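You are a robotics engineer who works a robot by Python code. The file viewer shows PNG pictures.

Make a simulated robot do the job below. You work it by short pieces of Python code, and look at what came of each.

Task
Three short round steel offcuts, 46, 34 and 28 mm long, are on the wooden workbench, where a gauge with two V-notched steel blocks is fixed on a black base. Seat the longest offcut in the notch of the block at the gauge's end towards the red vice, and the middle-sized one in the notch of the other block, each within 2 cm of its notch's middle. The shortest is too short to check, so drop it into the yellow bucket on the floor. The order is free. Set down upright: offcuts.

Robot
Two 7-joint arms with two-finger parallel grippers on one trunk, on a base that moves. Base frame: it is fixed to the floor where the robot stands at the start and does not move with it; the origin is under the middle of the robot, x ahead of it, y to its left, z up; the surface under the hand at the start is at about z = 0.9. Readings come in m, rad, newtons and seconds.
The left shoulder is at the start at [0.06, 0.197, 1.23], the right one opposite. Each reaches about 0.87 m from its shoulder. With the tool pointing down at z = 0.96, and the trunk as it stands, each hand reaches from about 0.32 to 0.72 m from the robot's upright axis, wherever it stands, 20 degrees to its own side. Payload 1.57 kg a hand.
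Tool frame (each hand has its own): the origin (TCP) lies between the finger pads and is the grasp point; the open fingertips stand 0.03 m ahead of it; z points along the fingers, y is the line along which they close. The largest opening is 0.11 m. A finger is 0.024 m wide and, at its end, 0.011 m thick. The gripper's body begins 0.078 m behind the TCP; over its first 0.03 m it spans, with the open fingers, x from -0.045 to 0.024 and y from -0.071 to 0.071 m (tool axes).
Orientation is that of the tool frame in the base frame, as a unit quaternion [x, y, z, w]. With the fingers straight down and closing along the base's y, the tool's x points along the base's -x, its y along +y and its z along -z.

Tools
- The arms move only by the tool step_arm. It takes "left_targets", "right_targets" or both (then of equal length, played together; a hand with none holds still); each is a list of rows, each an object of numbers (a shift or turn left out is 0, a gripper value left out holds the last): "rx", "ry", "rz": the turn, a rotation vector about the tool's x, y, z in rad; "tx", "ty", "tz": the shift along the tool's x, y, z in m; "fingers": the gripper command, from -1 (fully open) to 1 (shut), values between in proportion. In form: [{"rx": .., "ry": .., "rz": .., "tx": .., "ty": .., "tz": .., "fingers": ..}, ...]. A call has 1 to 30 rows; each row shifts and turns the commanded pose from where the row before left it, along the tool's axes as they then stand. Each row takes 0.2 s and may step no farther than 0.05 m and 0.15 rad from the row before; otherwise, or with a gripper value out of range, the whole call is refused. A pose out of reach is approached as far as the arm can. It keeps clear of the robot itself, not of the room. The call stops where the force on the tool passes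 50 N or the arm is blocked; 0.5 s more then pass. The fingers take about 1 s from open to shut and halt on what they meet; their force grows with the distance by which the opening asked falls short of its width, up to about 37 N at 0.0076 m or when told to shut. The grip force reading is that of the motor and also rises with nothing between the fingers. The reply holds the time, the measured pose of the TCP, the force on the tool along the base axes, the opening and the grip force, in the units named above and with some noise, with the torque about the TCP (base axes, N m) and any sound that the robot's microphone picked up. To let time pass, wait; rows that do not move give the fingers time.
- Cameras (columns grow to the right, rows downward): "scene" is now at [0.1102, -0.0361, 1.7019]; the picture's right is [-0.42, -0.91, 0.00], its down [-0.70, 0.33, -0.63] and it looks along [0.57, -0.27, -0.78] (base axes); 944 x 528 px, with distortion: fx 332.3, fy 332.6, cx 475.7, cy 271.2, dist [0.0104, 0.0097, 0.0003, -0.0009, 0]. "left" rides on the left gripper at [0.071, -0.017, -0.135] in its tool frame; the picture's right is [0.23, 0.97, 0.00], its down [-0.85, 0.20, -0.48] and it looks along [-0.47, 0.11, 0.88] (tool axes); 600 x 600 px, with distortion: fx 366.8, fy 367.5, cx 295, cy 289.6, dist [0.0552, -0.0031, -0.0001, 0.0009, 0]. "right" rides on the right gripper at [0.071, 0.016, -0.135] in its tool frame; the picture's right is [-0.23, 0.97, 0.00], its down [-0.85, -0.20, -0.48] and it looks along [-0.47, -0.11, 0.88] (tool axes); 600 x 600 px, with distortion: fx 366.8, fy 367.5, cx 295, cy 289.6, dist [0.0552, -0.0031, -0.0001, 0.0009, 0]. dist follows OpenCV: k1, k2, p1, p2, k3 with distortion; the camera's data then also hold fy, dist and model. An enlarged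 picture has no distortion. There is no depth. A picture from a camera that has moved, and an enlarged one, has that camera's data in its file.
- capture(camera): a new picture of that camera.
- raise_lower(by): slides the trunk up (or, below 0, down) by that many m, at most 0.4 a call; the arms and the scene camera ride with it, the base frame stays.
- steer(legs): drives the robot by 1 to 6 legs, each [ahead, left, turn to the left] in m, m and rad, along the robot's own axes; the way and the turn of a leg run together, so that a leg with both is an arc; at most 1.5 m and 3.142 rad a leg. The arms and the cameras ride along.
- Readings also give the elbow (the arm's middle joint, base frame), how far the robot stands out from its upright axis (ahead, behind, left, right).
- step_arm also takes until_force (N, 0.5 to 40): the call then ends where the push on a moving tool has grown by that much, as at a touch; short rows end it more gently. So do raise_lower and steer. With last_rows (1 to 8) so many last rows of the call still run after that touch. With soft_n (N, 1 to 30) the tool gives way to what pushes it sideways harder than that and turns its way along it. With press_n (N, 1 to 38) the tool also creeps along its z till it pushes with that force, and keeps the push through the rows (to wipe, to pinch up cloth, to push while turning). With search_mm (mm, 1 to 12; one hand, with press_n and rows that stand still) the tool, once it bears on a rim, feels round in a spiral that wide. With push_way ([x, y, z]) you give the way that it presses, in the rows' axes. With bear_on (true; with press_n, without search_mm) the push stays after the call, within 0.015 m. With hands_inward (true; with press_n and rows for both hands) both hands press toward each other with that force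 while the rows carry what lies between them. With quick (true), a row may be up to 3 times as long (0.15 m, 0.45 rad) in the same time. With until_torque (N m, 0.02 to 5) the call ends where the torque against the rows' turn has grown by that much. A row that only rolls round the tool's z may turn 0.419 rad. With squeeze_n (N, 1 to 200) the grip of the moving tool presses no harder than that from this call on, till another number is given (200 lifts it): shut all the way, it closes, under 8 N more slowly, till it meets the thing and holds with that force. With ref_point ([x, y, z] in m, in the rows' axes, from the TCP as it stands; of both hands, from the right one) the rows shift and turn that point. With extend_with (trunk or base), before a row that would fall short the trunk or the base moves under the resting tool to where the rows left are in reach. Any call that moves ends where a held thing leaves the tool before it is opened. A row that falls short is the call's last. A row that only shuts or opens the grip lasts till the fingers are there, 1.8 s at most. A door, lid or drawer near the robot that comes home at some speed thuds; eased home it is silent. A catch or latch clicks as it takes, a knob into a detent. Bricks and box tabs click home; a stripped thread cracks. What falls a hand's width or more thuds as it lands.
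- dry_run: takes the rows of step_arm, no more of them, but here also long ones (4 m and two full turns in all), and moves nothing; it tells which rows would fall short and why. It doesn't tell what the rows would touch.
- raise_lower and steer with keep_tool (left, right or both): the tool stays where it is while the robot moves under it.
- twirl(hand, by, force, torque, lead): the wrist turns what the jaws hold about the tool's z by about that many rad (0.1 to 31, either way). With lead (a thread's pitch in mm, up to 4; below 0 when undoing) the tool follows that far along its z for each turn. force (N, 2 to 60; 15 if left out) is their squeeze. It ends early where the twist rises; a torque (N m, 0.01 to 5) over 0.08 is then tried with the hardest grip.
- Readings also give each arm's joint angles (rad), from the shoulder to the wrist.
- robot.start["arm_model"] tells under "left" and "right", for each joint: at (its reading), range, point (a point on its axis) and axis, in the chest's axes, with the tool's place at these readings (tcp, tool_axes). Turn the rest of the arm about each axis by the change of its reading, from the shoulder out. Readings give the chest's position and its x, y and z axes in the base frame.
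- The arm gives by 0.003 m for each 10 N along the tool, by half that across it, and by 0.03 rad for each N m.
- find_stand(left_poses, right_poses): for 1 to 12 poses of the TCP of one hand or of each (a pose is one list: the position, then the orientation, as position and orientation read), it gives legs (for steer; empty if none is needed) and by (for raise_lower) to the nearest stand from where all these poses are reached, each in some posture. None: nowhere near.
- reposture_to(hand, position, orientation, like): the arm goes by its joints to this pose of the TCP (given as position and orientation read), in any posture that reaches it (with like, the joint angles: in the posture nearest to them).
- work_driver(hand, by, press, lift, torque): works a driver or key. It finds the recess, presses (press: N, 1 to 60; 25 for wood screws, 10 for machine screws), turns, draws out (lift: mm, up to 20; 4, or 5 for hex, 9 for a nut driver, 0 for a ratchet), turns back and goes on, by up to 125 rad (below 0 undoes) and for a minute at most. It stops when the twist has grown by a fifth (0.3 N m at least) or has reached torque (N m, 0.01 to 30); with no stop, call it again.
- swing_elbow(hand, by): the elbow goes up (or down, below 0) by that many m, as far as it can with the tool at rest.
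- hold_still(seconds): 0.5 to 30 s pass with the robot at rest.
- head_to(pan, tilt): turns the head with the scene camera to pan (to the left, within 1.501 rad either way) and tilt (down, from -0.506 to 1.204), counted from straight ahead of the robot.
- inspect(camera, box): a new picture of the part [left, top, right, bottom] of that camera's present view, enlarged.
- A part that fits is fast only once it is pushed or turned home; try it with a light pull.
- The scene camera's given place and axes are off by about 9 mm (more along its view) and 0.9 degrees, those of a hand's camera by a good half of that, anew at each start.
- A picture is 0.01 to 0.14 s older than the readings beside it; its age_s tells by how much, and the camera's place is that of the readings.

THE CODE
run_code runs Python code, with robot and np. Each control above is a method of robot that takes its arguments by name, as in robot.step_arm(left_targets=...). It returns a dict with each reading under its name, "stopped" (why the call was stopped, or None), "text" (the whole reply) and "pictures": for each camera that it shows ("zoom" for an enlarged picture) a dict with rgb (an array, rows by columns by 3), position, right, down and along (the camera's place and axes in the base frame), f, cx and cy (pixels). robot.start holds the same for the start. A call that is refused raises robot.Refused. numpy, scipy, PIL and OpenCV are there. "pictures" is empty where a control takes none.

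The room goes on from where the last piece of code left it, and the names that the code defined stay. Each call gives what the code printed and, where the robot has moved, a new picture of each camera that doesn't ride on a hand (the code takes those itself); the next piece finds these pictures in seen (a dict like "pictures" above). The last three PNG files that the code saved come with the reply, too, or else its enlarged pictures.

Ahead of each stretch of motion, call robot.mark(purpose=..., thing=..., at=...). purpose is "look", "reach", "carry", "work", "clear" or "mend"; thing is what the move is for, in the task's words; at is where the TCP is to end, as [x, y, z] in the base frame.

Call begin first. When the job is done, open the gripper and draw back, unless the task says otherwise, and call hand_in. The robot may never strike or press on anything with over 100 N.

Request:
begin()

```text
The code runs in /workdir/runs/start0.
clock: 0.0
left_position: [0.5798, 0.1337, 1.2033]
left_orientation: [0.0, 1.0, 0.0, -0.001]
left_contact_force: [0.0, -0.4, -0.3]
left_wrist_torque: [0.01, -0.02, 0.0]
left_finger_gap: 0.1102
left_grip_force: 0.1
left_joint angles: [-0.101, 0.623, 0.033, 1.105, -0.021, 1.412, 0.133]
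left_elbow: [0.2707, 0.1759, 1.4624]
right_position: [0.3927, -0.2213, 1.1812]
right_orientation: [0.0, 1.0, 0.0, -0.002]
right_contact_force: [0.1, 0.5, 0.0]
right_wrist_torque: [0.02, -0.01, 0.01]
right_finger_gap: 0.1097
right_grip_force: 0.2
right_joint angles: [-0.059, 0.016, -0.134, 2.044, 0.003, 1.082, -0.075]
right_elbow: [0.1001, -0.199, 1.5412]
trunk travel left (down, up): [-0.725, 0.265]
robot x, y, heading: [0.0007, 0.0005, 0.001]
stands out: [0.625, 0.289, 0.27, 0.293]
chest position: [0.0032, -0.0008, 1.2284]
chest axes: [[1.0, 0.0, -0.0022], [0.0, 1.0, 0.0003], [0.0022, -0.0003, 1.0]]
head pan, tilt: [-0.436, 0.885]
at 0 s; pictures: scene
```

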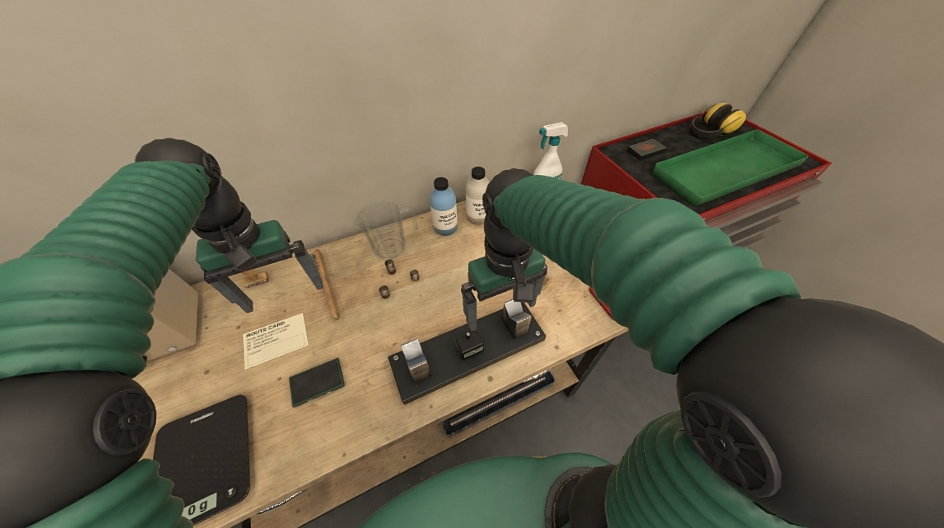

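```python
from PIL import Image
print(robot.start.keys())
p=robot.start['pictures']['scene']
print({k:v for k,v in p.items() if k!='rgb'})
r=robot.inspect(camera='scene',box=[350,230,450,320]); Image.fromarray(r['pictures']['zoom']['rgb']).save('a.png'); print({k:v for k,v in r['pictures']['zoom'].items() if k!='rgb'})
r=robot.inspect(camera='scene',box=[375,280,565,410]); Image.fromarray(r['pictures']['zoom']['rgb']).save('b.png')
rl=robot.capture(camera='left'); rr=robot.capture(camera='right')
Image.fromarray(np.hstack([rl['pictures']['left']['rgb'],rr['pictures']['right']['rgb']])).save('c.png')
print(rl['text'])
print({k:v for k,v in rl['pictures']['left'].items() if k!='rgb'})
print(robot.start['arm_model'])
```

```text
dict_keys(['stopped', 'text', 'clock', 'left_position', 'left_orientation', 'left_contact_force', 'left_wrist_torque', 'left_finger_gap', 'left_grip_force', 'left_joint angles', 'left_elbow', 'right_position', 'right_orientation', 'right_contact_force', 'right_wrist_torque', 'right_finger_gap', 'right_grip_force', 'right_joint angles', 'right_elbow', 'trunk travel left (down, up)', 'robot x, y, heading', 'stands out', 'chest position', 'chest axes', 'head pan, tilt', 'pictures', 'arm_model'])
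{'position': array([ 0.1102, -0.0361,  1.7019]), 'right': array([-4.218e-01, -9.067e-01,  6.000e-04]), 'down': array([-0.7033,  0.3268, -0.6313]), 'along': array([ 0.5722, -0.2668, -0.7755]), 'f': 332.3, 'cx': 475.7, 'cy': 271.2, 'fy': 332.6, 'dist': array([ 0.0104,  0.0097,  0.0003, -0.0009,  0.    ]), 'model': 'radial', 'age_s': 0.117}
{'position': array([ 0.1102, -0.0361,  1.7019]), 'right': array([-4.218e-01, -9.067e-01,  6.000e-04]), 'down': array([-0.7033,  0.3268, -0.6313]), 'along': array([ 0.5722, -0.2668, -0.7755]), 'f': 1934.6, 'cx': 911.6, 'cy': 239.4, 'age_s': 0.117}
taken
{'position': array([0.5093, 0.1191, 1.3392]), 'right': array([-0.2279,  0.9736, -0.002 ]), 'down': array([0.8555, 0.2012, 0.4772]), 'along': array([ 0.4651,  0.1071, -0.8788]), 'f': 366.8, 'cx': 295.0, 'cy': 289.6, 'fy': 367.5, 'dist': array([ 0.0552, -0.0031, -0.0001,  0.0009,  0.    ]), 'model': 'radial', 'age_s': 0.131}
{'left': {'at': [-0.1014, 0.62308, 0.03403, 1.10532, -0.02025, 1.41215, 0.13212], 'range': [[-2.25147, 2.25147], [-0.31416, 2.70526], [-2.56563, 2.56563], [0.03491, 2.56563], [-2.86234, 2.86234], [-2.00713, 2.00713], [-3.00197, 3.00197]], 'point': [[0.0576, 0.1975, -0.099], [0.0573, 0.1976, 0.001], [0.1113, 0.1921, 0.0768], [0.2657, 0.1752, 0.233], [0.3682, 0.1623, 0.2528], [0.5743, 0.1349, 0.2202], [0.5745, 0.1349, 0.1502]], 'axis': [[-0.0022, 0.0003, 1.0], [0.1012, 0.9949, -0.0001], [-0.5789, 0.0588, -0.8133], [0.1286, 0.9915, -0.0198], [-0.9794, 0.1301, 0.1546], [0.1317, 0.9913, 0.0001], [-0.0034, 0.0003, 1.0]], 'slides': [False, False, False, False, False, False, False], 'tcp': [0.5751, 0.1348, -0.0228], 'tool_axes': [[-1.0, 0.0, -0.0034], [0.0, 1.0, -0.0003], [0.0034, -0.0003, -1.0]]}, 'right': {'at': [-0.06004, 0.01501, -0.13422, 2.04378, 0.00262, 1.08176, -0.07575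], 'range': [[-2.25147, 2.25147], [-0.31416, 2.70526], [-2.56563, 2.56563], [0.03491, 2.56563], [-2.86234, 2.86234], [-2.00713, 2.00713], [-3.00197, 3.00197]], 'point': [[0.0576, -0.1968, -0.0989], [0.0573, -0.1968, 0.0011], [0.0585, -0.1967, 0.0943], [0.0967, -0.1991, 0.3113], [0.2005, -0.2068, 0.2965], [0.3861, -0.2208, 0.1983], [0.3863, -0.2208, 0.1283]], 'axis': [[0.0022, -0.0003, -1.0], [-0.06, 0.9982, -0.0004], [0.0128, 0.0012, 0.9999], [0.0741, 0.9973, -0.0021], [0.8819, -0.0665, -0.4668], [0.0753, 0.9972, 0.0002], [0.0034, 0.0, -1.0]], 'slides': [False, False, False, False, False, False, False], 'tcp': [0.3869, -0.2208, -0.0447], 'tool_axes': [[-1.0, -0.0004, -0.0034], [-0.0004, 1.0, 0.0], [0.0034, 0.0, -1.0]]}}
at 0 s; pictures: a.png, b.png, c.png
```

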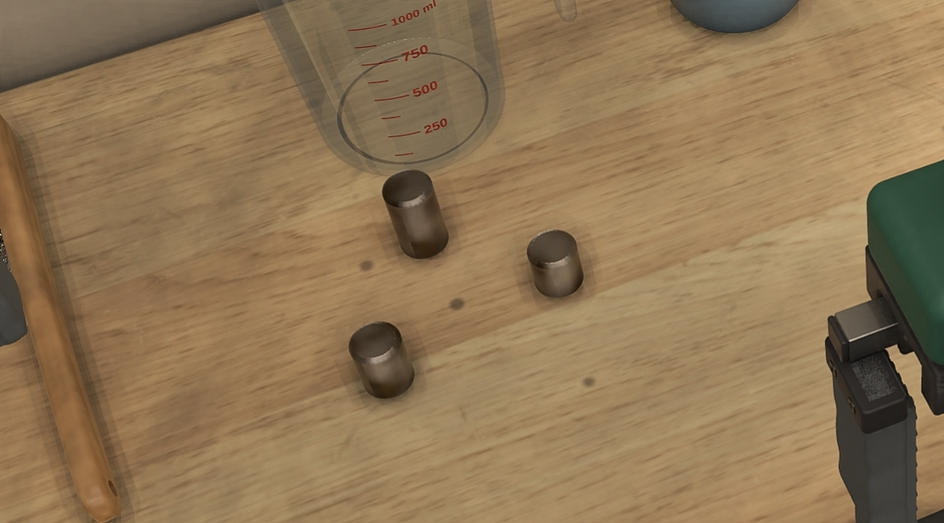

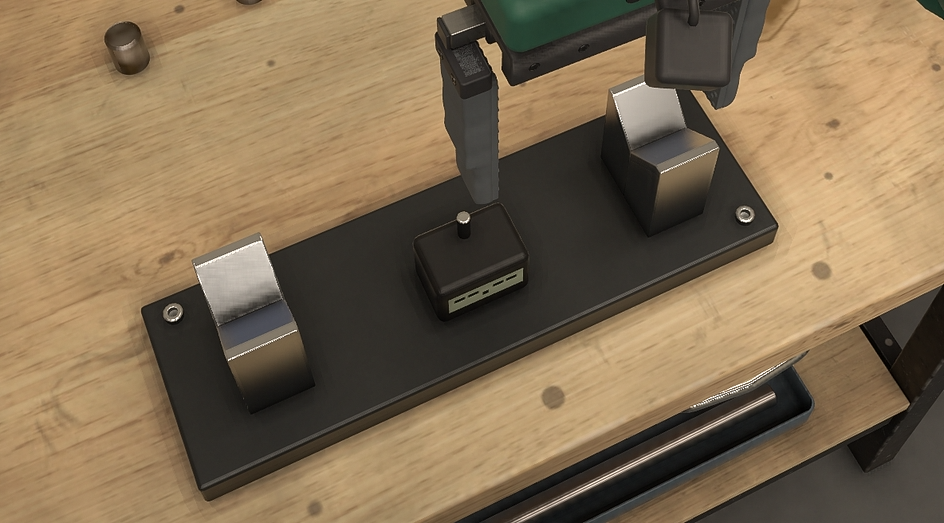

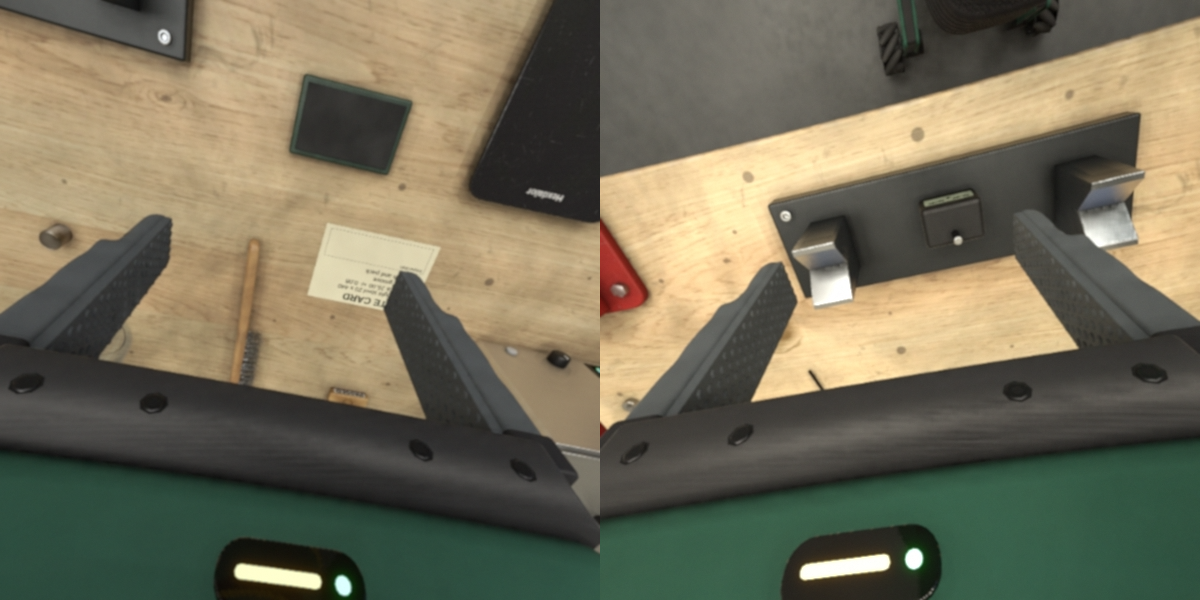

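```python
Z={}
def zoom(cam,box,name):
    r=robot.inspect(camera=cam,box=box); p=r['pictures']['zoom']; Image.fromarray(p['rgb']).save(name+'.png'); Z[name]=p; print(name,p['rgb'].shape,p['f'],p['cx'],p['cy']); return p
zoom('scene',[385,330,445,390],'a')
zoom('right',[440,140,560,260],'b')
zoom('right',[170,200,290,320],'c')
L0=rl['pictures']['left'];R0=rr['pictures']['right'];S0=robot.start['pictures']['scene']
```

```text
a (523, 944, 3) 2906.0 1001.4 -513.1
b (600, 600, 3) 1864.7 -716.9 745.8
c (600, 600, 3) 1842.3 624.6 447.4
at 0 s; pictures: a.png, b.png, c.png
```

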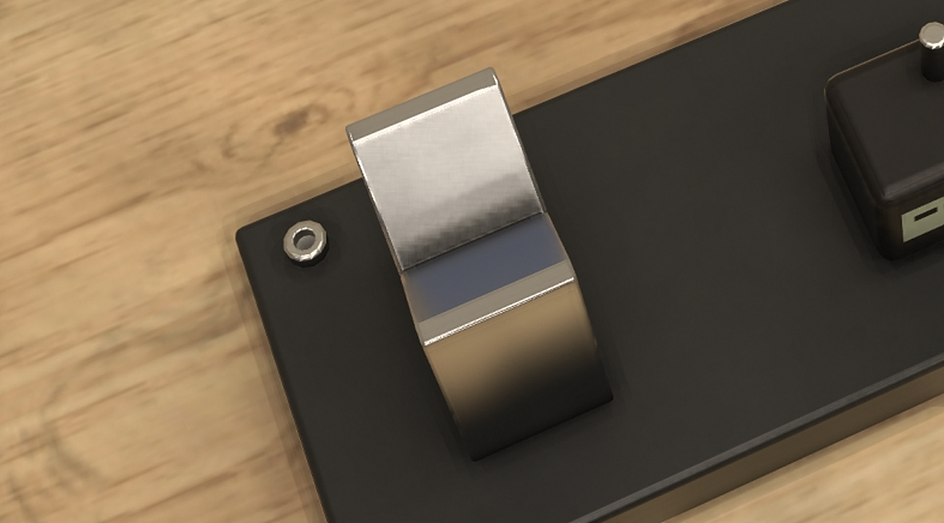

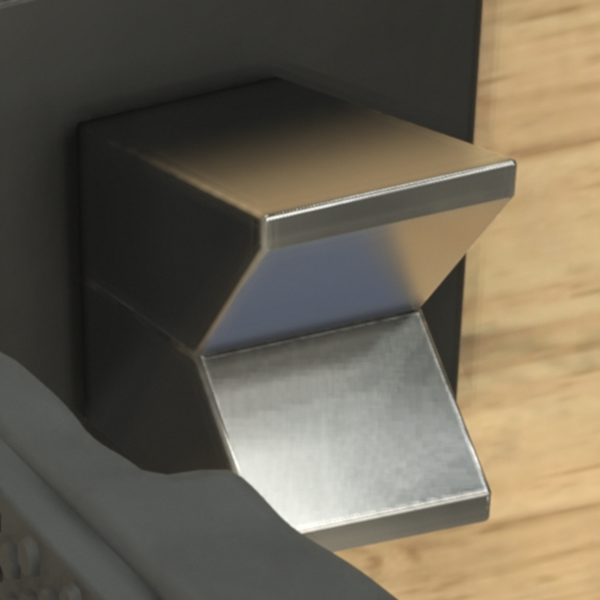

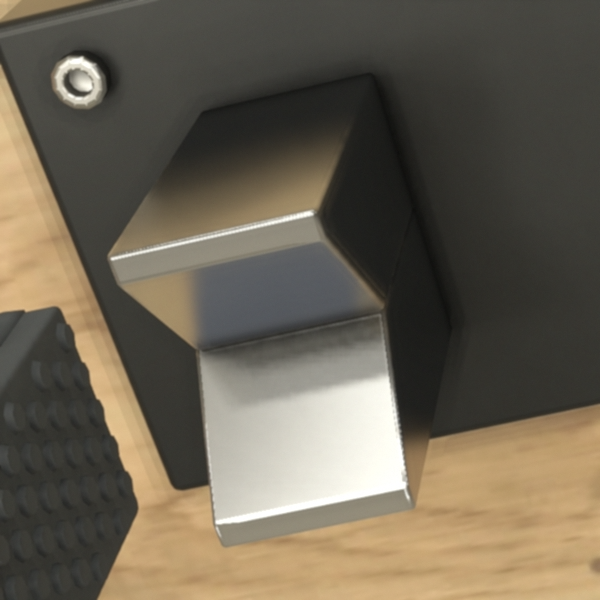

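```python
import cv2
from scipy.spatial.transform import Rotation as Rot
def ray(p,u,v):
    if 'dist' in p and p.get('dist') is not None:
        K=np.array([[p['f'],0,p['cx']],[0,p.get('fy',p['f']),p['cy']],[0,0,1]])
        x,y=cv2.undistortPoints(np.array([[[u,v]]],float),K,np.array(p['dist'],float))[0,0]
    else:
        x,y=(u-p['cx'])/p['f'],(v-p['cy'])/p['f']
    d=x*np.array(p['right'])+y*np.array(p['down'])+np.array(p['along'])
    return np.array(p['position'],float),d/np.linalg.norm(d)
def onz(p,u,v,z):
    o,d=ray(p,u,v); return o+d*(z-o[2])/d[2]
def tri(*obs):
    A=np.zeros((3,3));b=np.zeros(3);rs=[]
    for p,u,v in obs:
        o,d=ray(p,u,v);M=np.eye(3)-np.outer(d,d);A+=M;b+=M@o;rs.append((o,M))
    x=np.linalg.solve(A,b); return x,[round(float(np.linalg.norm(M@(x-o))),4) for o,M in rs]
def proj(p,X):
    X=np.atleast_2d(X)-np.array(p['position']);c=np.stack([X@p['right'],X@p['down'],X@p['along']],1)
    if 'dist' in p and p.get('dist') is not None:
        K=np.array([[p['f'],0,p['cx']],[0,p.get('fy',p['f']),p['cy']],[0,0,1]])
        return cv2.projectPoints(c,np.zeros(3),np.zeros(3),K,np.array(p['dist'],float))[0][:,0]
    return np.stack([c[:,0]/c[:,2]*p['f']+p['cx'],c[:,1]/c[:,2]*p['f']+p['cy']],1)
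np.set_printoptions(precision=4,suppress=True)
a,b,c=Z['a'],Z['b'],Z['c']
Z['sL']=a;Z['rL']=b;Z['rR']=c
for n,pa,pb in [('nt+',(425,345),(514,160)),('nt-',(575,279),(264,216)),('ft+',(346,127),(489,520)),('v+',(403,270),(420,311)),('v-',(545,212),(201,355)),('b+',(474,461),(277,77)),('b-',(613,399),(80,123))]:
    print(n,*tri((a,*pa),(b,*pb)))
zoom('scene',[490,290,550,345],'a');Z['sR']=Z['a']
zoom('scene',[365,250,435,305],'b');Z['sO']=Z['b']
zoom('left',[10,190,110,290],'c');Z['lO']=Z['c']
```

```text
nt+ [ 0.4247 -0.0299  1.0207] [0.0027, 0.0027]
nt- [ 0.424  -0.0687  1.0231] [0.0028, 0.0028]
ft+ [ 0.4878 -0.029   1.0204] [0.0037, 0.0037]
v+ [ 0.4558 -0.0307  0.9984] [0.0033, 0.0033]
v- [ 0.4543 -0.0688  1.0009] [0.0034, 0.0034]
b+ [ 0.4237 -0.0313  0.9456] [0.0028, 0.0028]
b- [ 0.4222 -0.0701  0.9506] [0.0026, 0.0026]
a (523, 944, 3) 3162.7 50.3 -178.6
b (523, 944, 3) 3167.4 1192.2 201.5
c (600, 600, 3) 2241.0 1702.7 597.4
at 0 s; pictures: a.png, b.png, c.png
```

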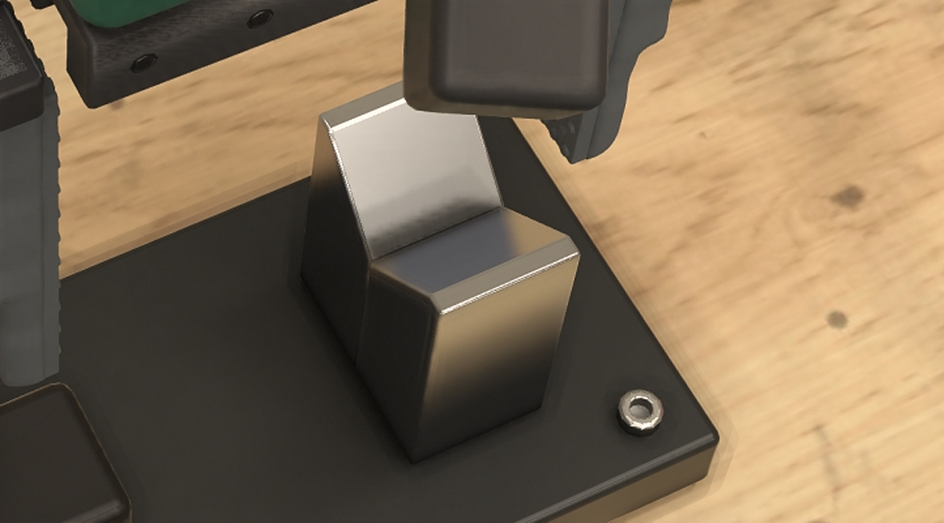

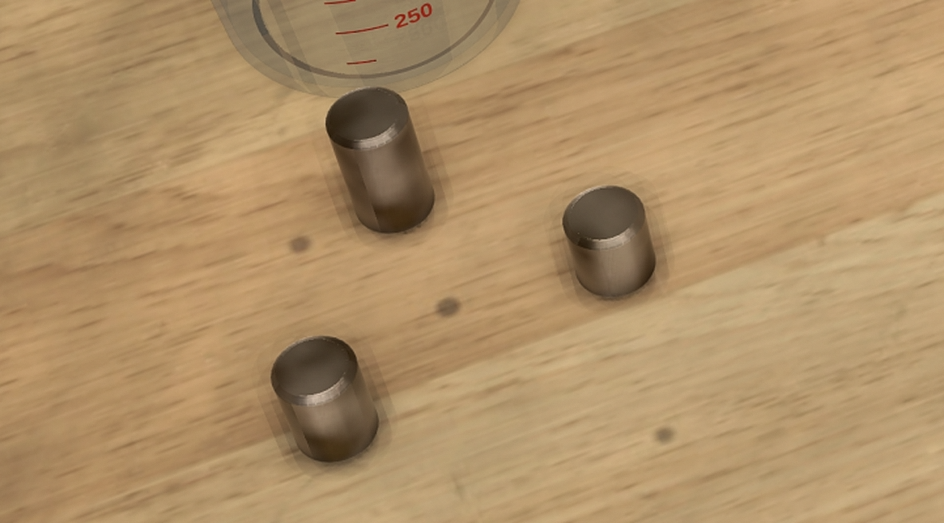

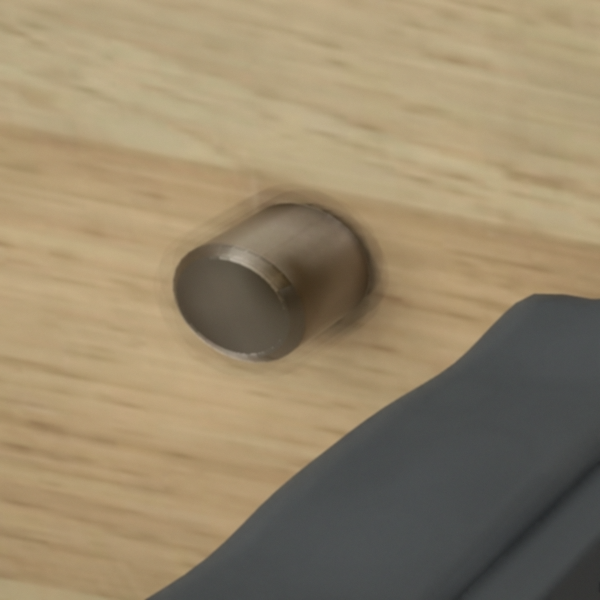

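```python
zoom('right',[0,200,150,450],'a')
zoom('scene',[530,200,700,400],'b')
zoom('scene',[225,300,325,380],'c')
```

```text
a (600, 600, 3) 895.4 733.3 215.8
b (523, 944, 3) 871.2 108.3 186.2
c (523, 944, 3) 2180.3 1776.8 -186.3
at 0 s; pictures: a.png, b.png, c.png
```

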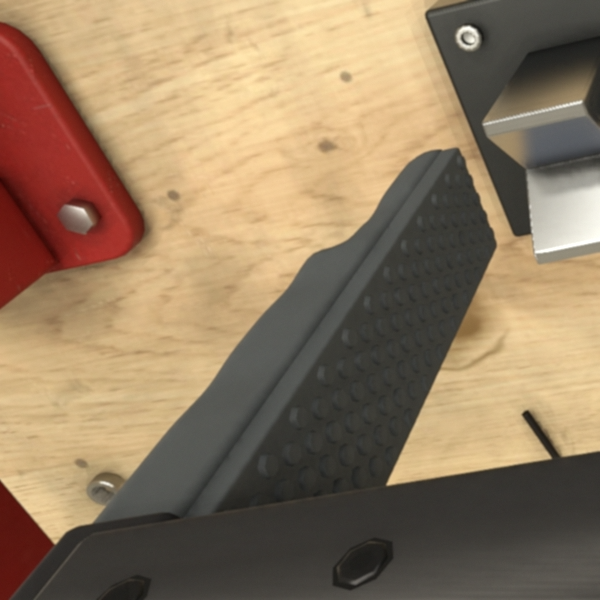

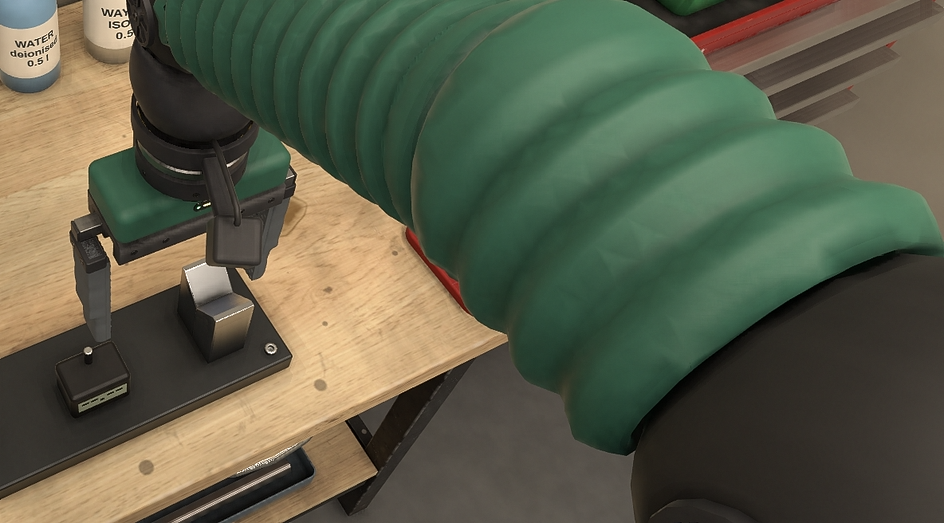

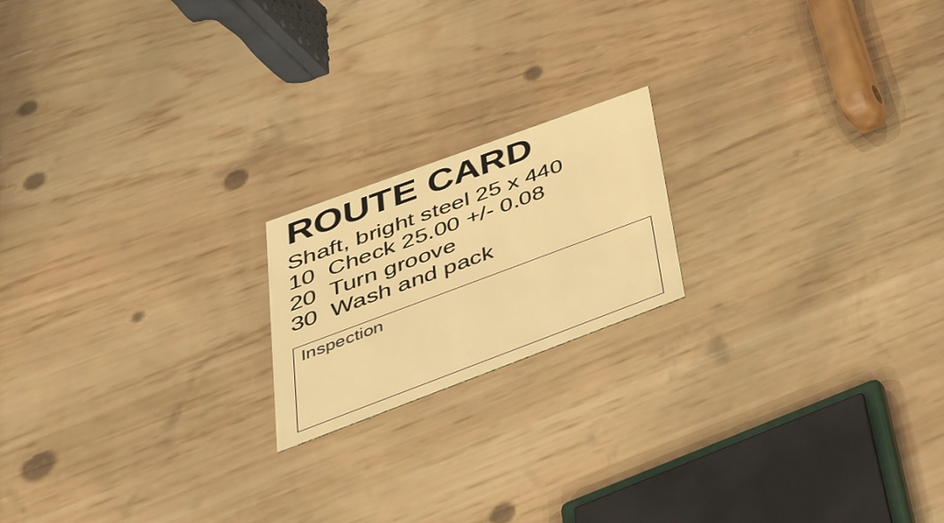

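```python
robot.mark(purpose='look',thing='yellow bucket',at=robot.start['left_position'])
r=robot.head_to(pan=1.2,tilt=0.85); print(r['text'])
```

```text
clock: 2.1
left_position: [0.5797, 0.1341, 1.2033]
left_orientation: [0.0, 1.0, 0.0, -0.001]
left_contact_force: [-0.7, -0.3, -0.3]
left_wrist_torque: [0.01, 0.02, 0.03]
left_finger_gap: 0.1102
left_grip_force: 0.0
left_joint angles: [-0.101, 0.625, 0.033, 1.103, -0.021, 1.414, 0.131]
left_elbow: [0.2714, 0.1746, 1.4624]
right_position: [0.393, -0.2212, 1.1814]
right_orientation: [0.0, 1.0, 0.0, -0.002]
right_contact_force: [0.0, 0.6, -0.2]
right_wrist_torque: [0.02, -0.03, -0.03]
right_finger_gap: 0.1097
right_grip_force: 0.0
right_joint angles: [-0.059, 0.016, -0.134, 2.042, 0.003, 1.084, -0.077]
right_elbow: [0.1021, -0.2003, 1.5378]
trunk travel left (down, up): [-0.725, 0.265]
robot x, y, heading: [0.0007, 0.0005, 0.001]
stands out: [0.625, 0.289, 0.27, 0.292]
chest position: [0.0031, -0.0007, 1.2284]
chest axes: [[1.0, 0.0, -0.0022], [0.0, 1.0, 0.0002], [0.0022, -0.0002, 1.0]]
head pan, tilt: [1.201, 0.85]
at 2 s; pictures: scene
```

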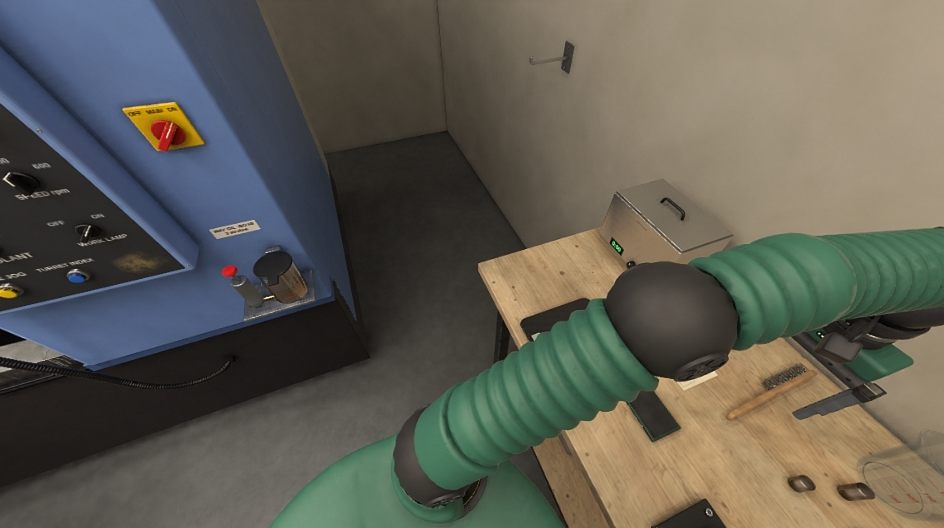

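```python
S1=seen['scene']
zoom('scene',[780,460,890,520],'a');Z['s1O']=Z['a']
r=robot.head_to(pan=-1.5,tilt=0.85); print(r['head pan, tilt'])
```

```text
a (523, 944, 3) 2851.1 -2500.7 -1547.3
[-1.499, 0.85]
at 5 s; pictures: scene, a.png
```

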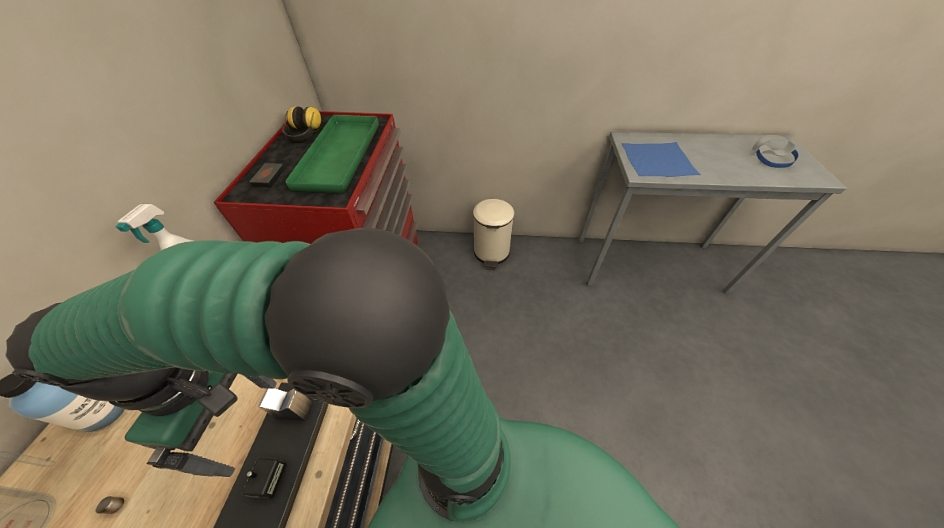

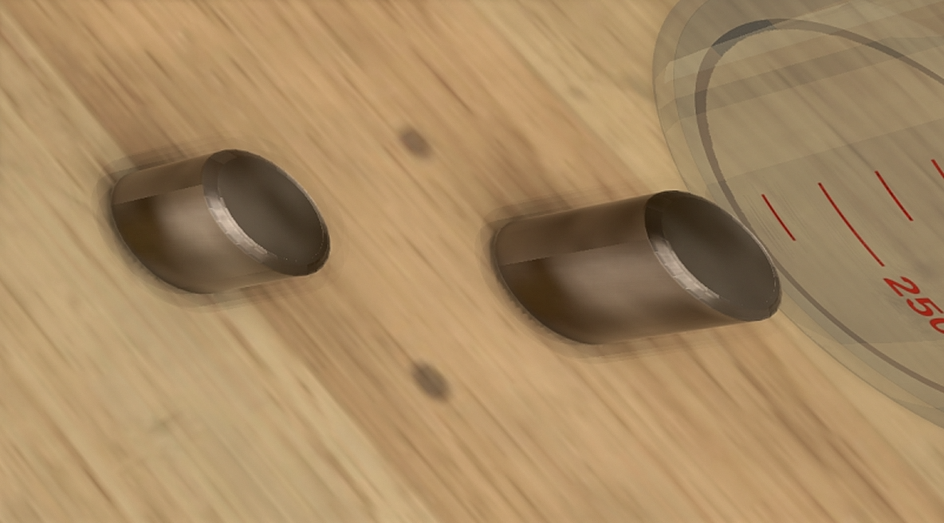

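```python
S2=seen['scene']
zoom('scene',[250,375,320,430],'a');Z['s2R']=Z['a']
zoom('scene',[80,480,150,525],'b');Z['s2O']=Z['b']
zoom('scene',[200,330,420,528],'c');Z['s2G']=Z['c']
for s in (S0,S1,S2): print(s['position'])
```

```text
a (523, 944, 3) 3172.2 2274.6 -979.4
b (523, 944, 3) 3848.2 4475.6 -2307.5
c (523, 944, 3) 887.3 908.2 -154.8
[ 0.1102 -0.0361  1.7019]
[0.0649 0.0804 1.705 ]
[ 0.0398 -0.0869  1.705 ]
at 5 s; pictures: a.png, b.png, c.png
```

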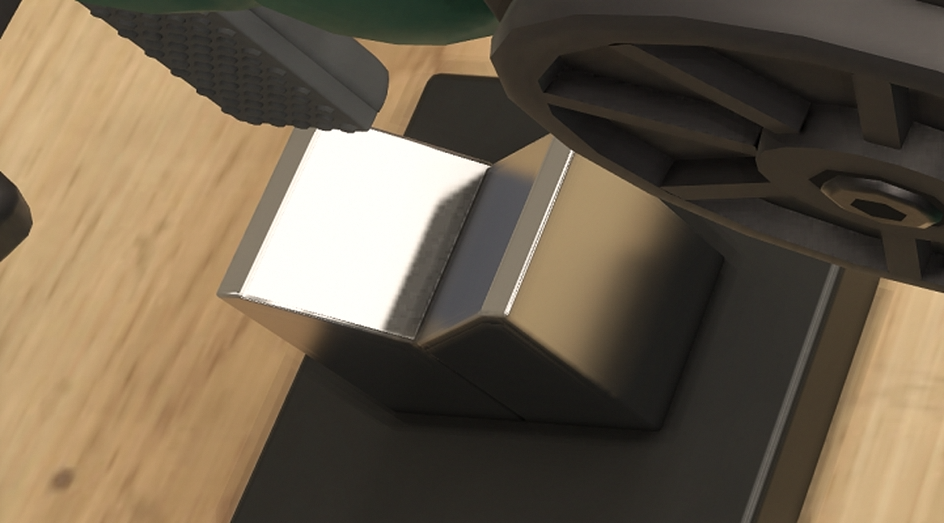

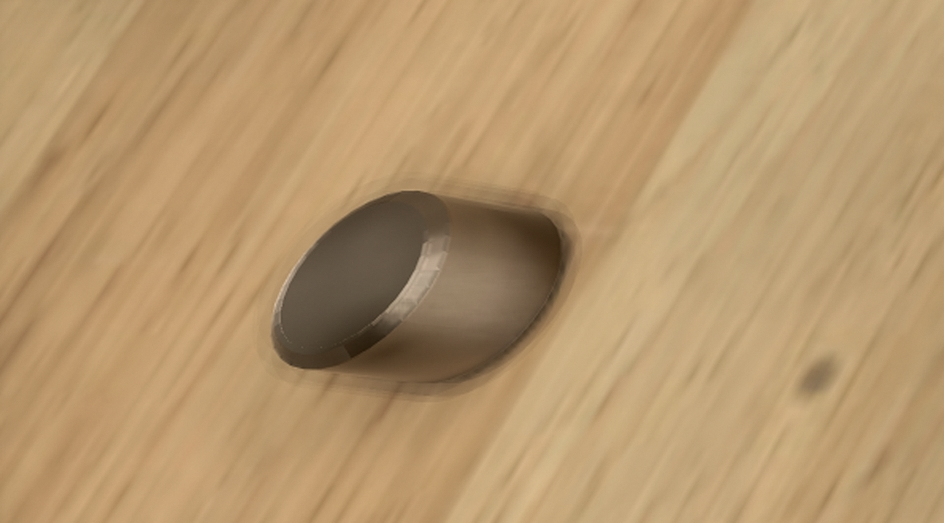

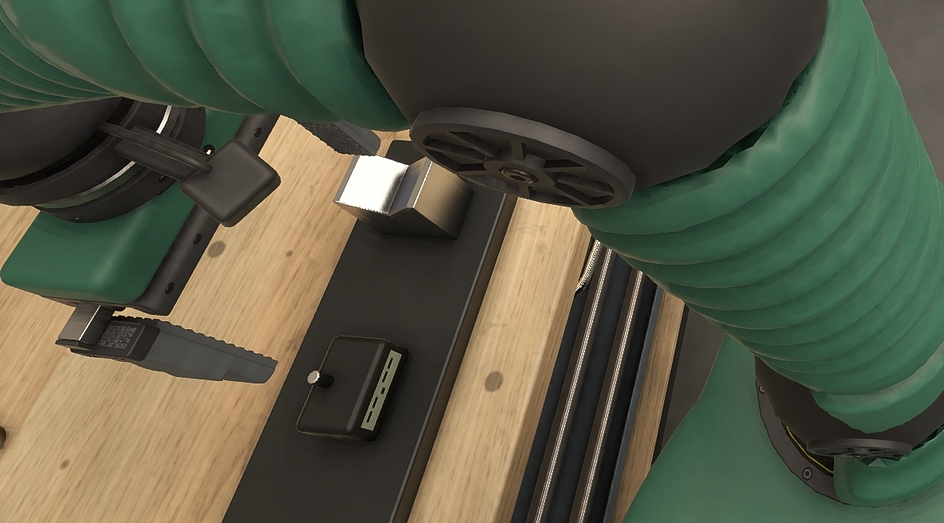

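```python
from scipy.optimize import least_squares
def corr(p,e):
    # e: 3 shift, 3 rot in the camera's own axes
    R=np.stack([p['right'],p['down'],p['along']],1); U,_,Vt=np.linalg.svd(R); R=U@Vt
    q=dict(p); q['position']=np.array(p['position'])+R@e[:3]; R2=R@Rot.from_rotvec(e[3:]).as_matrix()
    q['right'],q['down'],q['along']=R2.T; return q
def blockpt(g,blk,n):
    xc,yc,psi,s,w,hw,fl,zt,zv,zb=g
    sy=1 if n[-1]=='+' else -1; k=n[:-1]
    lx,z={'nt':(-hw,zt),'ft':(hw,zt),'ni':(-hw+fl,zt),'fi':(hw-fl,zt),'v':(0,zv),'b':(-hw,zb),'fb':(hw,zb)}[k]
    ly=(s/2 if blk=='L' else -s/2)+sy*w/2
    return np.array([xc+lx*np.cos(psi)-ly*np.sin(psi),yc+lx*np.sin(psi)+ly*np.cos(psi),z])
BO=[('sL','s','L',{'nt+':(425,345),'nt-':(577,279),'ft+':(346,127),'ft-':(493,68),'v+':(403,270),'v-':(545,212),'b+':(474,461),'b-':(613,399),'ni+':(418,321),'ni-':(568,259),'fi+':(352,143),'fi-':(499,84)}),
('rL','r','L',{'nt+':(514,160),'nt-':(262,217),'ft+':(489,520),'v+':(420,311),'v-':(201,355),'b+':(277,77),'b-':(80,123),'ni+':(513,196),'ni-':(264,249),'fi+':(487,491)}),
('sR','s','R',{'nt+':(440,315),'nt-':(579,253),'ft+':(319,115),'v+':(371,261),'v-':(502,206),'b+':(413,463),'b-':(541,407),'ni+':(430,294),'ni-':(569,236),'fi+':(329,132)}),
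('rR','r','R',{'nt+':(317,210),'nt-':(110,257),'ft+':(414,508),'ft-':(221,547),'v+':(384,313),'v-':(199,350),'b+':(373,73),'b-':(204,112),'ni+':(323,240),'ni-':(117,283),'fi+':(408,487),'fi-':(217,523),'fb+':(451,327)}),
('s2R','s','R',{'nt+':(506,317),'ft+':(218,294),'v+':(416,342),'v-':(490,165),'b+':(660,430),'b-':(724,259),'ni+':(482,314),'fi+':(240,296)})]
Z['S0']=S0;Z['S1']=S1;Z['S2']=S2;Z['L0']=L0;Z['R0']=R0
# free points: name -> (height above the table or None, [(pic,cam,u,v,sigma)])
PO={'K1':(0,[('sO','s',300,243,3),('s1O','s',415,141,3)]),
'K2':(0,[('sO','s',447,306,3),('s1O','s',430,381,3)]),
'K3':(0,[('sO','s',664,434,3),('s2O','s',818,376,3),('s2G','s',64,464,1.5)]),
'K4':(0,[('s2G','s',493,381,1.5),('R0','r',317,134,1)]),
'long':(0.046,[('sO','s',367,117,3),('s1O','s',714,253,3)]),
'mid':(0.034,[('sO','s',315,368,3),('s1O','s',267,211,3),('lO','l',238,304,3)]),
'short':(0.028,[('sO','s',604,215,3),('s2O','s',358,278,3)]),
'c1':(0,[('S0','s',302.5,314,1),('L0','l',307.5,295,1)]),
'c2':(0,[('S0','s',308,346,1),('L0','l',326,223.5,1)]),
'c3':(0,[('S0','s',245.5,369.5,1),('L0','l',440,247,1)]),
}
def solve(verbose=True):
    names=list(PO)
    x0=np.concatenate([np.zeros(18),[0.455,-0.2,0,0.3,0.039,0.032,0.005,1.02,0.998,0.946],[0.92]]+[onz(Z[PO[n][1][0][0]],*PO[n][1][0][2:4],0.92+(PO[n][0] or 0)) for n in names])
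    def res(x,lab=None):
        E={'s':x[0:6],'l':x[6:12],'r':x[12:18]};g=x[18:28];zt=x[28];out=[]
        out+=list(E['s']/np.array([.004,.004,.008,.009,.009,.009]))
        for k in 'lr': out+=list(E[k]/np.array([.0025,.0025,.004,.005,.005,.005]))
        for pic,cam,blk,d in BO:
            q=corr(Z[pic],E[cam]); rr_=(proj(q,np.array([blockpt(g,blk,n) for n in d]))-np.array(list(d.values())))
            out+=list(rr_.ravel()/3)
            if lab is not None: lab.append((pic,np.abs(rr_).max().round(1)))
        for i,n in enumerate(names):
            X=x[29+3*i:32+3*i];h,obs=PO[n]
            if h is not None: out.append((X[2]-zt-h)/0.0005)
            for pic,cam,u,v,sg in obs:
                e=proj(corr(Z[pic],E[cam]),X)[0]-[u,v]; out+=list(e/sg)
                if lab is not None: lab.append((n,pic,e.round(1)))
        return np.array(out)
    s=least_squares(res,x0,x_scale=0.01); x=s.x; cov=np.linalg.inv(s.jac.T@s.jac); sd=np.sqrt(np.diag(cov))
    lab=[];res(x,lab)
    E={'s':x[0:6],'l':x[6:12],'r':x[12:18]};g=x[18:28];P={n:x[29+3*i:32+3*i] for i,n in enumerate(names)}
    if verbose:
        print('cost',s.cost);print(lab);print(E);print('g',g,'\nsd',sd[18:28]);print('table',x[28],sd[28])
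        for i,n in enumerate(names): print(n,P[n],sd[29+3*i:32+3*i])
    return E,g,x[28],P
E,g,ztab,P=solve()
print('V slope',np.degrees(np.arctan2(g[7]-g[8],g[5]-g[6])))
q=corr(Z['sO'],E['s'])
print('diam', 83/q['f']*((P['long']-q['position'])@q['along']))
```

```text
cost 231.42173739840626
[('sL', np.float64(3.2)), ('rL', np.float64(3.2)), ('sR', np.float64(4.9)), ('rR', np.float64(3.1)), ('s2R', np.float64(3.3)), ('K1', 'sO', array([ 0.5, -1.5])), ('K1', 's1O', array([-1. ,  0.1])), ('K2', 'sO', array([ 2.3, -0.4])), ('K2', 's1O', array([-0.4, -1.3])), ('K3', 'sO', array([4.8, 2. ])), ('K3', 's2O', array([-2.2,  0.7])), ('K3', 's2G', array([0.3, 0.1])), ('K4', 's2G', array([-1.1, -2. ])), ('K4', 'R0', array([ 0.9, -0.9])), ('long', 'sO', array([-0.3, -1.4])), ('long', 's1O', array([-0.8,  0.6])), ('mid', 'sO', array([ 1.2, -1. ])), ('mid', 's1O', array([5.7, 2.8])), ('mid', 'lO', array([ 6.3, -2.7])), ('short', 'sO', array([5.2, 3.7])), ('short', 's2O', array([-2.5,  0.1])), ('c1', 'S0', array([-5.,  6.])), ('c1', 'L0', array([-3.4,  1.1])), ('c2', 'S0', array([-5.8,  0.4])), ('c2', 'L0', array([-2.4, -0.8])), ('c3', 'S0', array([ 2.7, -2. ])), ('c3', 'L0', array([1.7, 0. ]))]
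{'s': array([ 0.0034, -0.0172, -0.0043, -0.0284,  0.0041,  0.0039]), 'l': array([ 0.0074, -0.0125,  0.0375,  0.0119,  0.0206,  0.0141]), 'r': array([-0.0017,  0.0023, -0.0393,  0.0001, -0.004 ,  0.0001])}
g [ 0.4347 -0.1748  0.0005  0.249   0.0373  0.0302  0.0052  1.0587  1.0348
  0.9799] 
sd [0.0023 0.0015 0.003  0.0015 0.0003 0.0002 0.0002 0.0037 0.0038 0.0041]
table 0.9680673017031152 0.003980998377547707
K1 [ 0.736  -0.0456  0.9681] [0.0038 0.0022 0.004 ]
K2 [ 0.6948 -0.0784  0.9681] [0.0036 0.0021 0.004 ]
K3 [ 0.625  -0.1209  0.968 ] [0.0032 0.0019 0.004 ]
K4 [ 0.3472 -0.1906  0.968 ] [0.0019 0.0015 0.004 ]
long [ 0.7338 -0.0748  1.0141] [0.004  0.0022 0.004 ]
mid [ 0.664  -0.0378  1.0024] [0.0035 0.002  0.004 ]
short [ 0.6833 -0.1274  0.996 ] [0.0037 0.0021 0.004 ]
c1 [0.6888 0.1856 0.9681] [0.0038 0.0024 0.004 ]
c2 [0.6091 0.1849 0.968 ] [0.0032 0.0023 0.004 ]
c3 [0.6081 0.3027 0.968 ] [0.0033 0.0029 0.004 ]
V slope 43.60986221585018
diam 0.02367847956236809
at 5 s; pictures: none, as the robot has not moved
```

```python
for n,(h,obs) in PO.items():
    print(n,[ (pic,onz(Z[pic],u,v,0.92+h)[:2]) for pic,cam,u,v,sg in obs])
zoom('left',[290,200,460,340],'a');Z['lC']=Z['a']
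Image.fromarray(S0['rgb'][280:420,220:360]).resize((840,840),Image.BICUBIC).save('b.png')
```

```text
K1 [('sO', array([ 0.7902, -0.0432])), ('s1O', array([ 0.7705, -0.0356]))]
K2 [('sO', array([ 0.7466, -0.078 ])), ('s1O', array([ 0.726 , -0.0701]))]
K3 [('sO', array([ 0.6723, -0.1232])), ('s2O', array([ 0.6575, -0.1305])), ('s2G', array([ 0.6581, -0.1305]))]
K4 [('s2G', array([ 0.3664, -0.204 ])), ('R0', array([ 0.3662, -0.1919]))]
long [('sO', array([ 0.7899, -0.0742])), ('s1O', array([ 0.7693, -0.0677]))]
mid [('sO', array([ 0.7131, -0.0347])), ('s1O', array([ 0.6949, -0.0281])), ('lO', array([ 0.715 , -0.1086]))]
short [('sO', array([ 0.7374, -0.1301])), ('s2O', array([ 0.72  , -0.1363]))]
c1 [('S0', array([0.75  , 0.1877])), ('L0', array([0.7352, 0.188 ]))]
c2 [('S0', array([0.6445, 0.1867])), ('L0', array([0.6364, 0.1856]))]
c3 [('S0', array([0.6439, 0.3303])), ('L0', array([0.6339, 0.3277]))]
a (600, 600, 3) 1309.6 17.9 369.2
at 5 s; pictures: a.png, b.png
```

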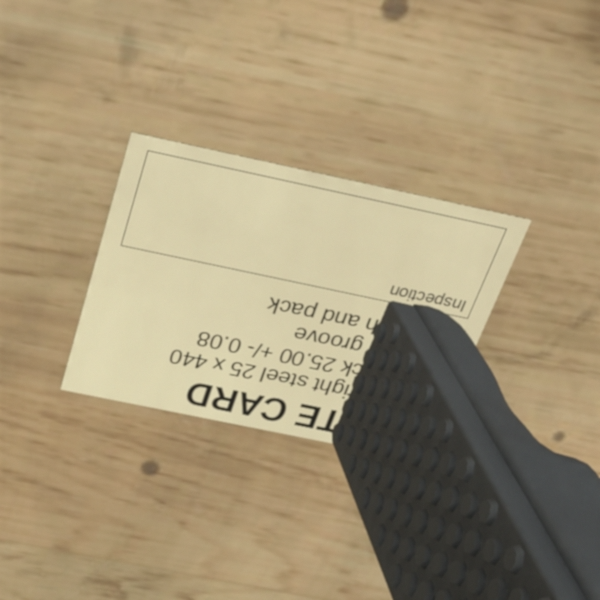

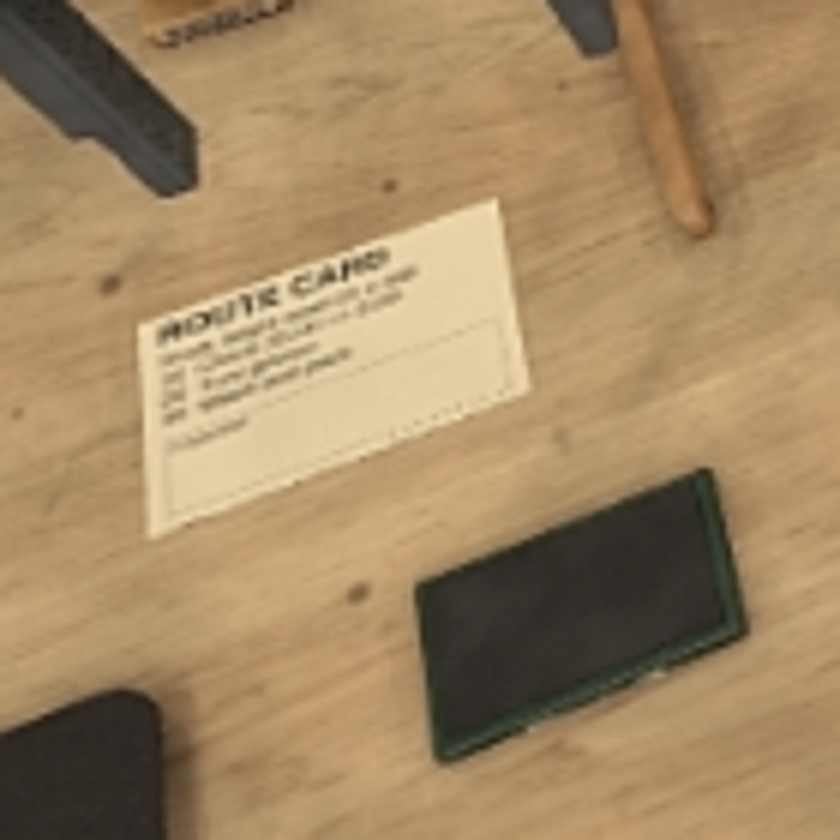

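```python
PO['mid']=(0.034,[('sO','s',315,368,3),('s1O','s',267,211,3)])
PO['short']=(0.028,[('sO','s',604,215,3),('s2O','s',358,278,3),('lO','l',238,304,4)])
f=lambda u,v:(220+(u+.5)/6-.5,280+(v+.5)/6-.5)
PO['c1']=(0,[('S0','s',*f(497,198),.7),('lC','l',61,389,2)])
PO['c2']=(0,[('S0','s',*f(530,390),.7),('lC','l',132,132,2)])
PO['c3']=(0,[('S0','s',*f(149,538),.7),('lC','l',532,219,2)])
PO['K5']=(0,[('S0','s',*f(389,186),.7),('lC','l',150,468,2)])
PO['K6']=(0,[('S0','s',*f(357,594),.7),('lC','l',395,7,3)])
E,g,ztab,P=solve()
print('V slope',np.degrees(np.arctan2(g[7]-g[8],g[5]-g[6])))
q=corr(Z['sO'],E['s'])
print('diam', 83/q['f']*((P['long']-q['position'])@q['along']))
```

```text
cost 24.90232846104094
[('sL', np.float64(3.1)), ('rL', np.float64(2.8)), ('sR', np.float64(2.2)), ('rR', np.float64(3.6)), ('s2R', np.float64(1.6)), ('K1', 'sO', array([ 0.5, -0. ])), ('K1', 's1O', array([-0. , -0.3])), ('K2', 'sO', array([1.8, 0.6])), ('K2', 's1O', array([ 0.2, -1.2])), ('K3', 'sO', array([1.2, 0.7])), ('K3', 's2O', array([-1.1,  0.1])), ('K3', 's2G', array([ 0.6, -0. ])), ('K4', 's2G', array([1.3, 0.2])), ('K4', 'R0', array([0.3, 0.6])), ('long', 'sO', array([ 0.2, -0.5])), ('long', 's1O', array([-0.3,  0. ])), ('mid', 'sO', array([-0.1,  0.9])), ('mid', 's1O', array([ 0.6, -0.2])), ('short', 'sO', array([0.5, 1.8])), ('short', 's2O', array([-1.5, -0.5])), ('short', 'lO', array([-0.8, -1.5])), ('c1', 'S0', array([0.3, 0. ])), ('c1', 'lC', array([0.3, 0.1])), ('c2', 'S0', array([0.2, 0.3])), ('c2', 'lC', array([0. , 0.4])), ('c3', 'S0', array([-0.3,  0.1])), ('c3', 'lC', array([-0.5, -0.2])), ('K5', 'S0', array([ 0.4, -0. ])), ('K5', 'lC', array([0.5, 0.2])), ('K6', 'S0', array([0.1, 0. ])), ('K6', 'lC', array([0.3, 0.2]))]
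{'s': array([ 0.0066, -0.0067,  0.0155, -0.0277, -0.0071, -0.0037]), 'l': array([ 0.0002, -0.0003, -0.0022,  0.0003, -0.0012,  0.0027]), 'r': array([-0.0034, -0.0022,  0.0004, -0.0002, -0.0032, -0.0086])}
g [ 0.4545 -0.1788  0.0102  0.2602  0.039   0.0316  0.0054  1.0079  0.9829
  0.9256] 
sd [0.0026 0.0015 0.0029 0.0016 0.0003 0.0002 0.0002 0.0039 0.0041 0.0044]
table 0.8992205479508454 0.004225228823170772
K1 [ 0.7797 -0.0392  0.8992] [0.0041 0.0022 0.0043]
K2 [ 0.7365 -0.0745  0.8992] [0.0039 0.0021 0.0043]
K3 [ 0.6637 -0.1201  0.8992] [0.0035 0.002  0.0043]
K4 [ 0.3659 -0.1966  0.8993] [0.002  0.0016 0.0042]
long [ 0.7804 -0.0707  0.9452] [0.0044 0.0023 0.0043]
mid [ 0.7049 -0.0315  0.9332] [0.0039 0.002  0.0043]
short [ 0.7278 -0.1263  0.9271] [0.004  0.0022 0.0042]
c1 [0.7459 0.1909 0.8992] [0.0041 0.0025 0.0043]
c2 [0.6404 0.1902 0.8992] [0.0034 0.0022 0.0043]
c3 [0.6392 0.3393 0.8992] [0.0035 0.0029 0.0043]
K5 [0.773  0.2344 0.8992] [0.0043 0.0027 0.0043]
K6 [0.5789 0.2643 0.8992] [0.0031 0.0024 0.0043]
V slope 43.64971958797296
diam 0.0253003113279388
at 5 s; pictures: none, as the robot has not moved
```

```python
z0=dict(S0);z0.pop('dist');z0.update(f=1934.6,cx=911.6,cy=239.4);q=corr(z0,E['s'])
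jb=onz(q,412,107,0.903);print('jug base',jb,'near edge',onz(q,405,177,0.9))
q=corr(S0,E['s'])
for h in (1.02,1.04,1.06,1.08): print(h,onz(q,380,216,h),onz(q,359,222,h),onz(q,400,208,h))
print('blocks',[ (blockpt(g,b,'v+')+blockpt(g,b,'v-'))/2 for b in 'LR'])

def Rt(tilt,yaw=0.):
    # fingers down, closing along y, leaning forward by tilt
    return Rot.from_euler('z',yaw)*Rot.from_euler('y',-tilt)*Rot.from_quat([0,1,0,0])
def fcmd(gap): return float(np.clip(1-2*gap/0.11,-1,1))
CMD={h:[np.array(r[h+'_position']),Rot.from_quat(r[h+'_orientation'])] for h in ('left','right')}
def torows(p,R,poses,fing=None):
    rows=[]
    for i,(p2,R2) in enumerate(poses):
        t=R.inv().apply(p2-p);w=(R.inv()*R2).as_rotvec()
        row=dict(tx=float(t[0]),ty=float(t[1]),tz=float(t[2]),rx=float(w[0]),ry=float(w[1]),rz=float(w[2]))
        if fing is not None and fing[i] is not None: row['fingers']=float(fing[i])
        rows.append(row);p,R=p2,R2
    return rows
def path(p,R,via,R2=None,vmax=0.04,wmax=0.11,n=None,rfrac=1.0):
    # Bezier curve from p by the control points via (the last is the end), eased at both ends
    from scipy.special import comb
    C=np.array([p]+[np.array(v,float) for v in via]);k=len(C)-1
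    u=np.linspace(0,1,400);B=np.stack([comb(k,i)*u**i*(1-u)**(k-i) for i in range(k+1)],1)@C
    s=np.r_[0,np.cumsum(np.linalg.norm(np.diff(B,axis=0),axis=1))];Ls=s[-1]
    R2=R if R2 is None else R2;w=(R.inv()*R2).as_rotvec()
    if n is None: n=max(2,int(np.ceil(1.5*max(Ls/vmax,np.linalg.norm(w)/wmax/rfrac))))
    out=[]
    for i in range(1,n+1):
        t=i/n;e=3*t*t-2*t**3
        pp=np.array([np.interp(e*Ls,s,B[:,j]) for j in range(3)]) if Ls>1e-9 else C[-1]
        tr=min(1,t/rfrac);er=3*tr*tr-2*tr**3
        out.append((pp,R*Rot.from_rotvec(w*er)))
    return out
def dry(h,poses,start=None):
    p,R=start or CMD[h]
    print(robot.dry_run(**{h+'_targets':torows(p,R,poses)})['text'])
for tl in (20,25,30):
    RG=Rt(np.radians(tl));print(tl,RG.as_matrix()[:,2])
    dry('right',[(np.array([0.75,-0.071,1.02]),RG),(np.array([0.772,-0.071,0.945]),RG),(np.array([0.72,-0.1,1.08]),RG),(np.array([0.448,-0.309,1.08]),RG),(np.array([0.448,-0.309,1.035]),RG)])
    dry('left',[(np.array([0.68,-0.03,1.02]),RG),(np.array([0.697,-0.03,0.938]),RG),(np.array([0.65,-0.04,1.08]),RG),(np.array([0.445,-0.049,1.08]),RG),(np.array([0.445,-0.049,1.03]),RG)])
```

```text
jug base [ 0.8717 -0.0894  0.903 ] near edge [ 0.8278 -0.0727  0.9   ]
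1.02 [ 0.8959 -0.0918  1.02  ] [ 0.8965 -0.0305  1.02  ] [ 0.905  -0.1551  1.02  ]
1.04 [ 0.8729 -0.0905  1.04  ] [ 0.8735 -0.031   1.04  ] [ 0.8817 -0.1519  1.04  ]
1.06 [ 0.8499 -0.0893  1.06  ] [ 0.8505 -0.0316  1.06  ] [ 0.8585 -0.1487  1.06  ]
1.08 [ 0.8269 -0.088   1.08  ] [ 0.8275 -0.0321  1.08  ] [ 0.8352 -0.1456  1.08  ]
blocks [array([ 0.4532, -0.0486,  0.9829]), array([ 0.4559, -0.3089,  0.9829])]
20 [ 0.342   0.     -0.9397]
right hand would fall short: row 2 (row 2: the arm is stretched; short by 0.049 m and 0.0 rad; another posture of the arm reaches the last pose; with extend_with the robot looks for a place from which the rows are in reach)
every row is in reach
25 [ 0.4226  0.     -0.9063]
every row is in reach
every row is in reach
30 [ 0.5    0.    -0.866]
every row is in reach
every row is in reach
at 5 s; pictures: scene
```

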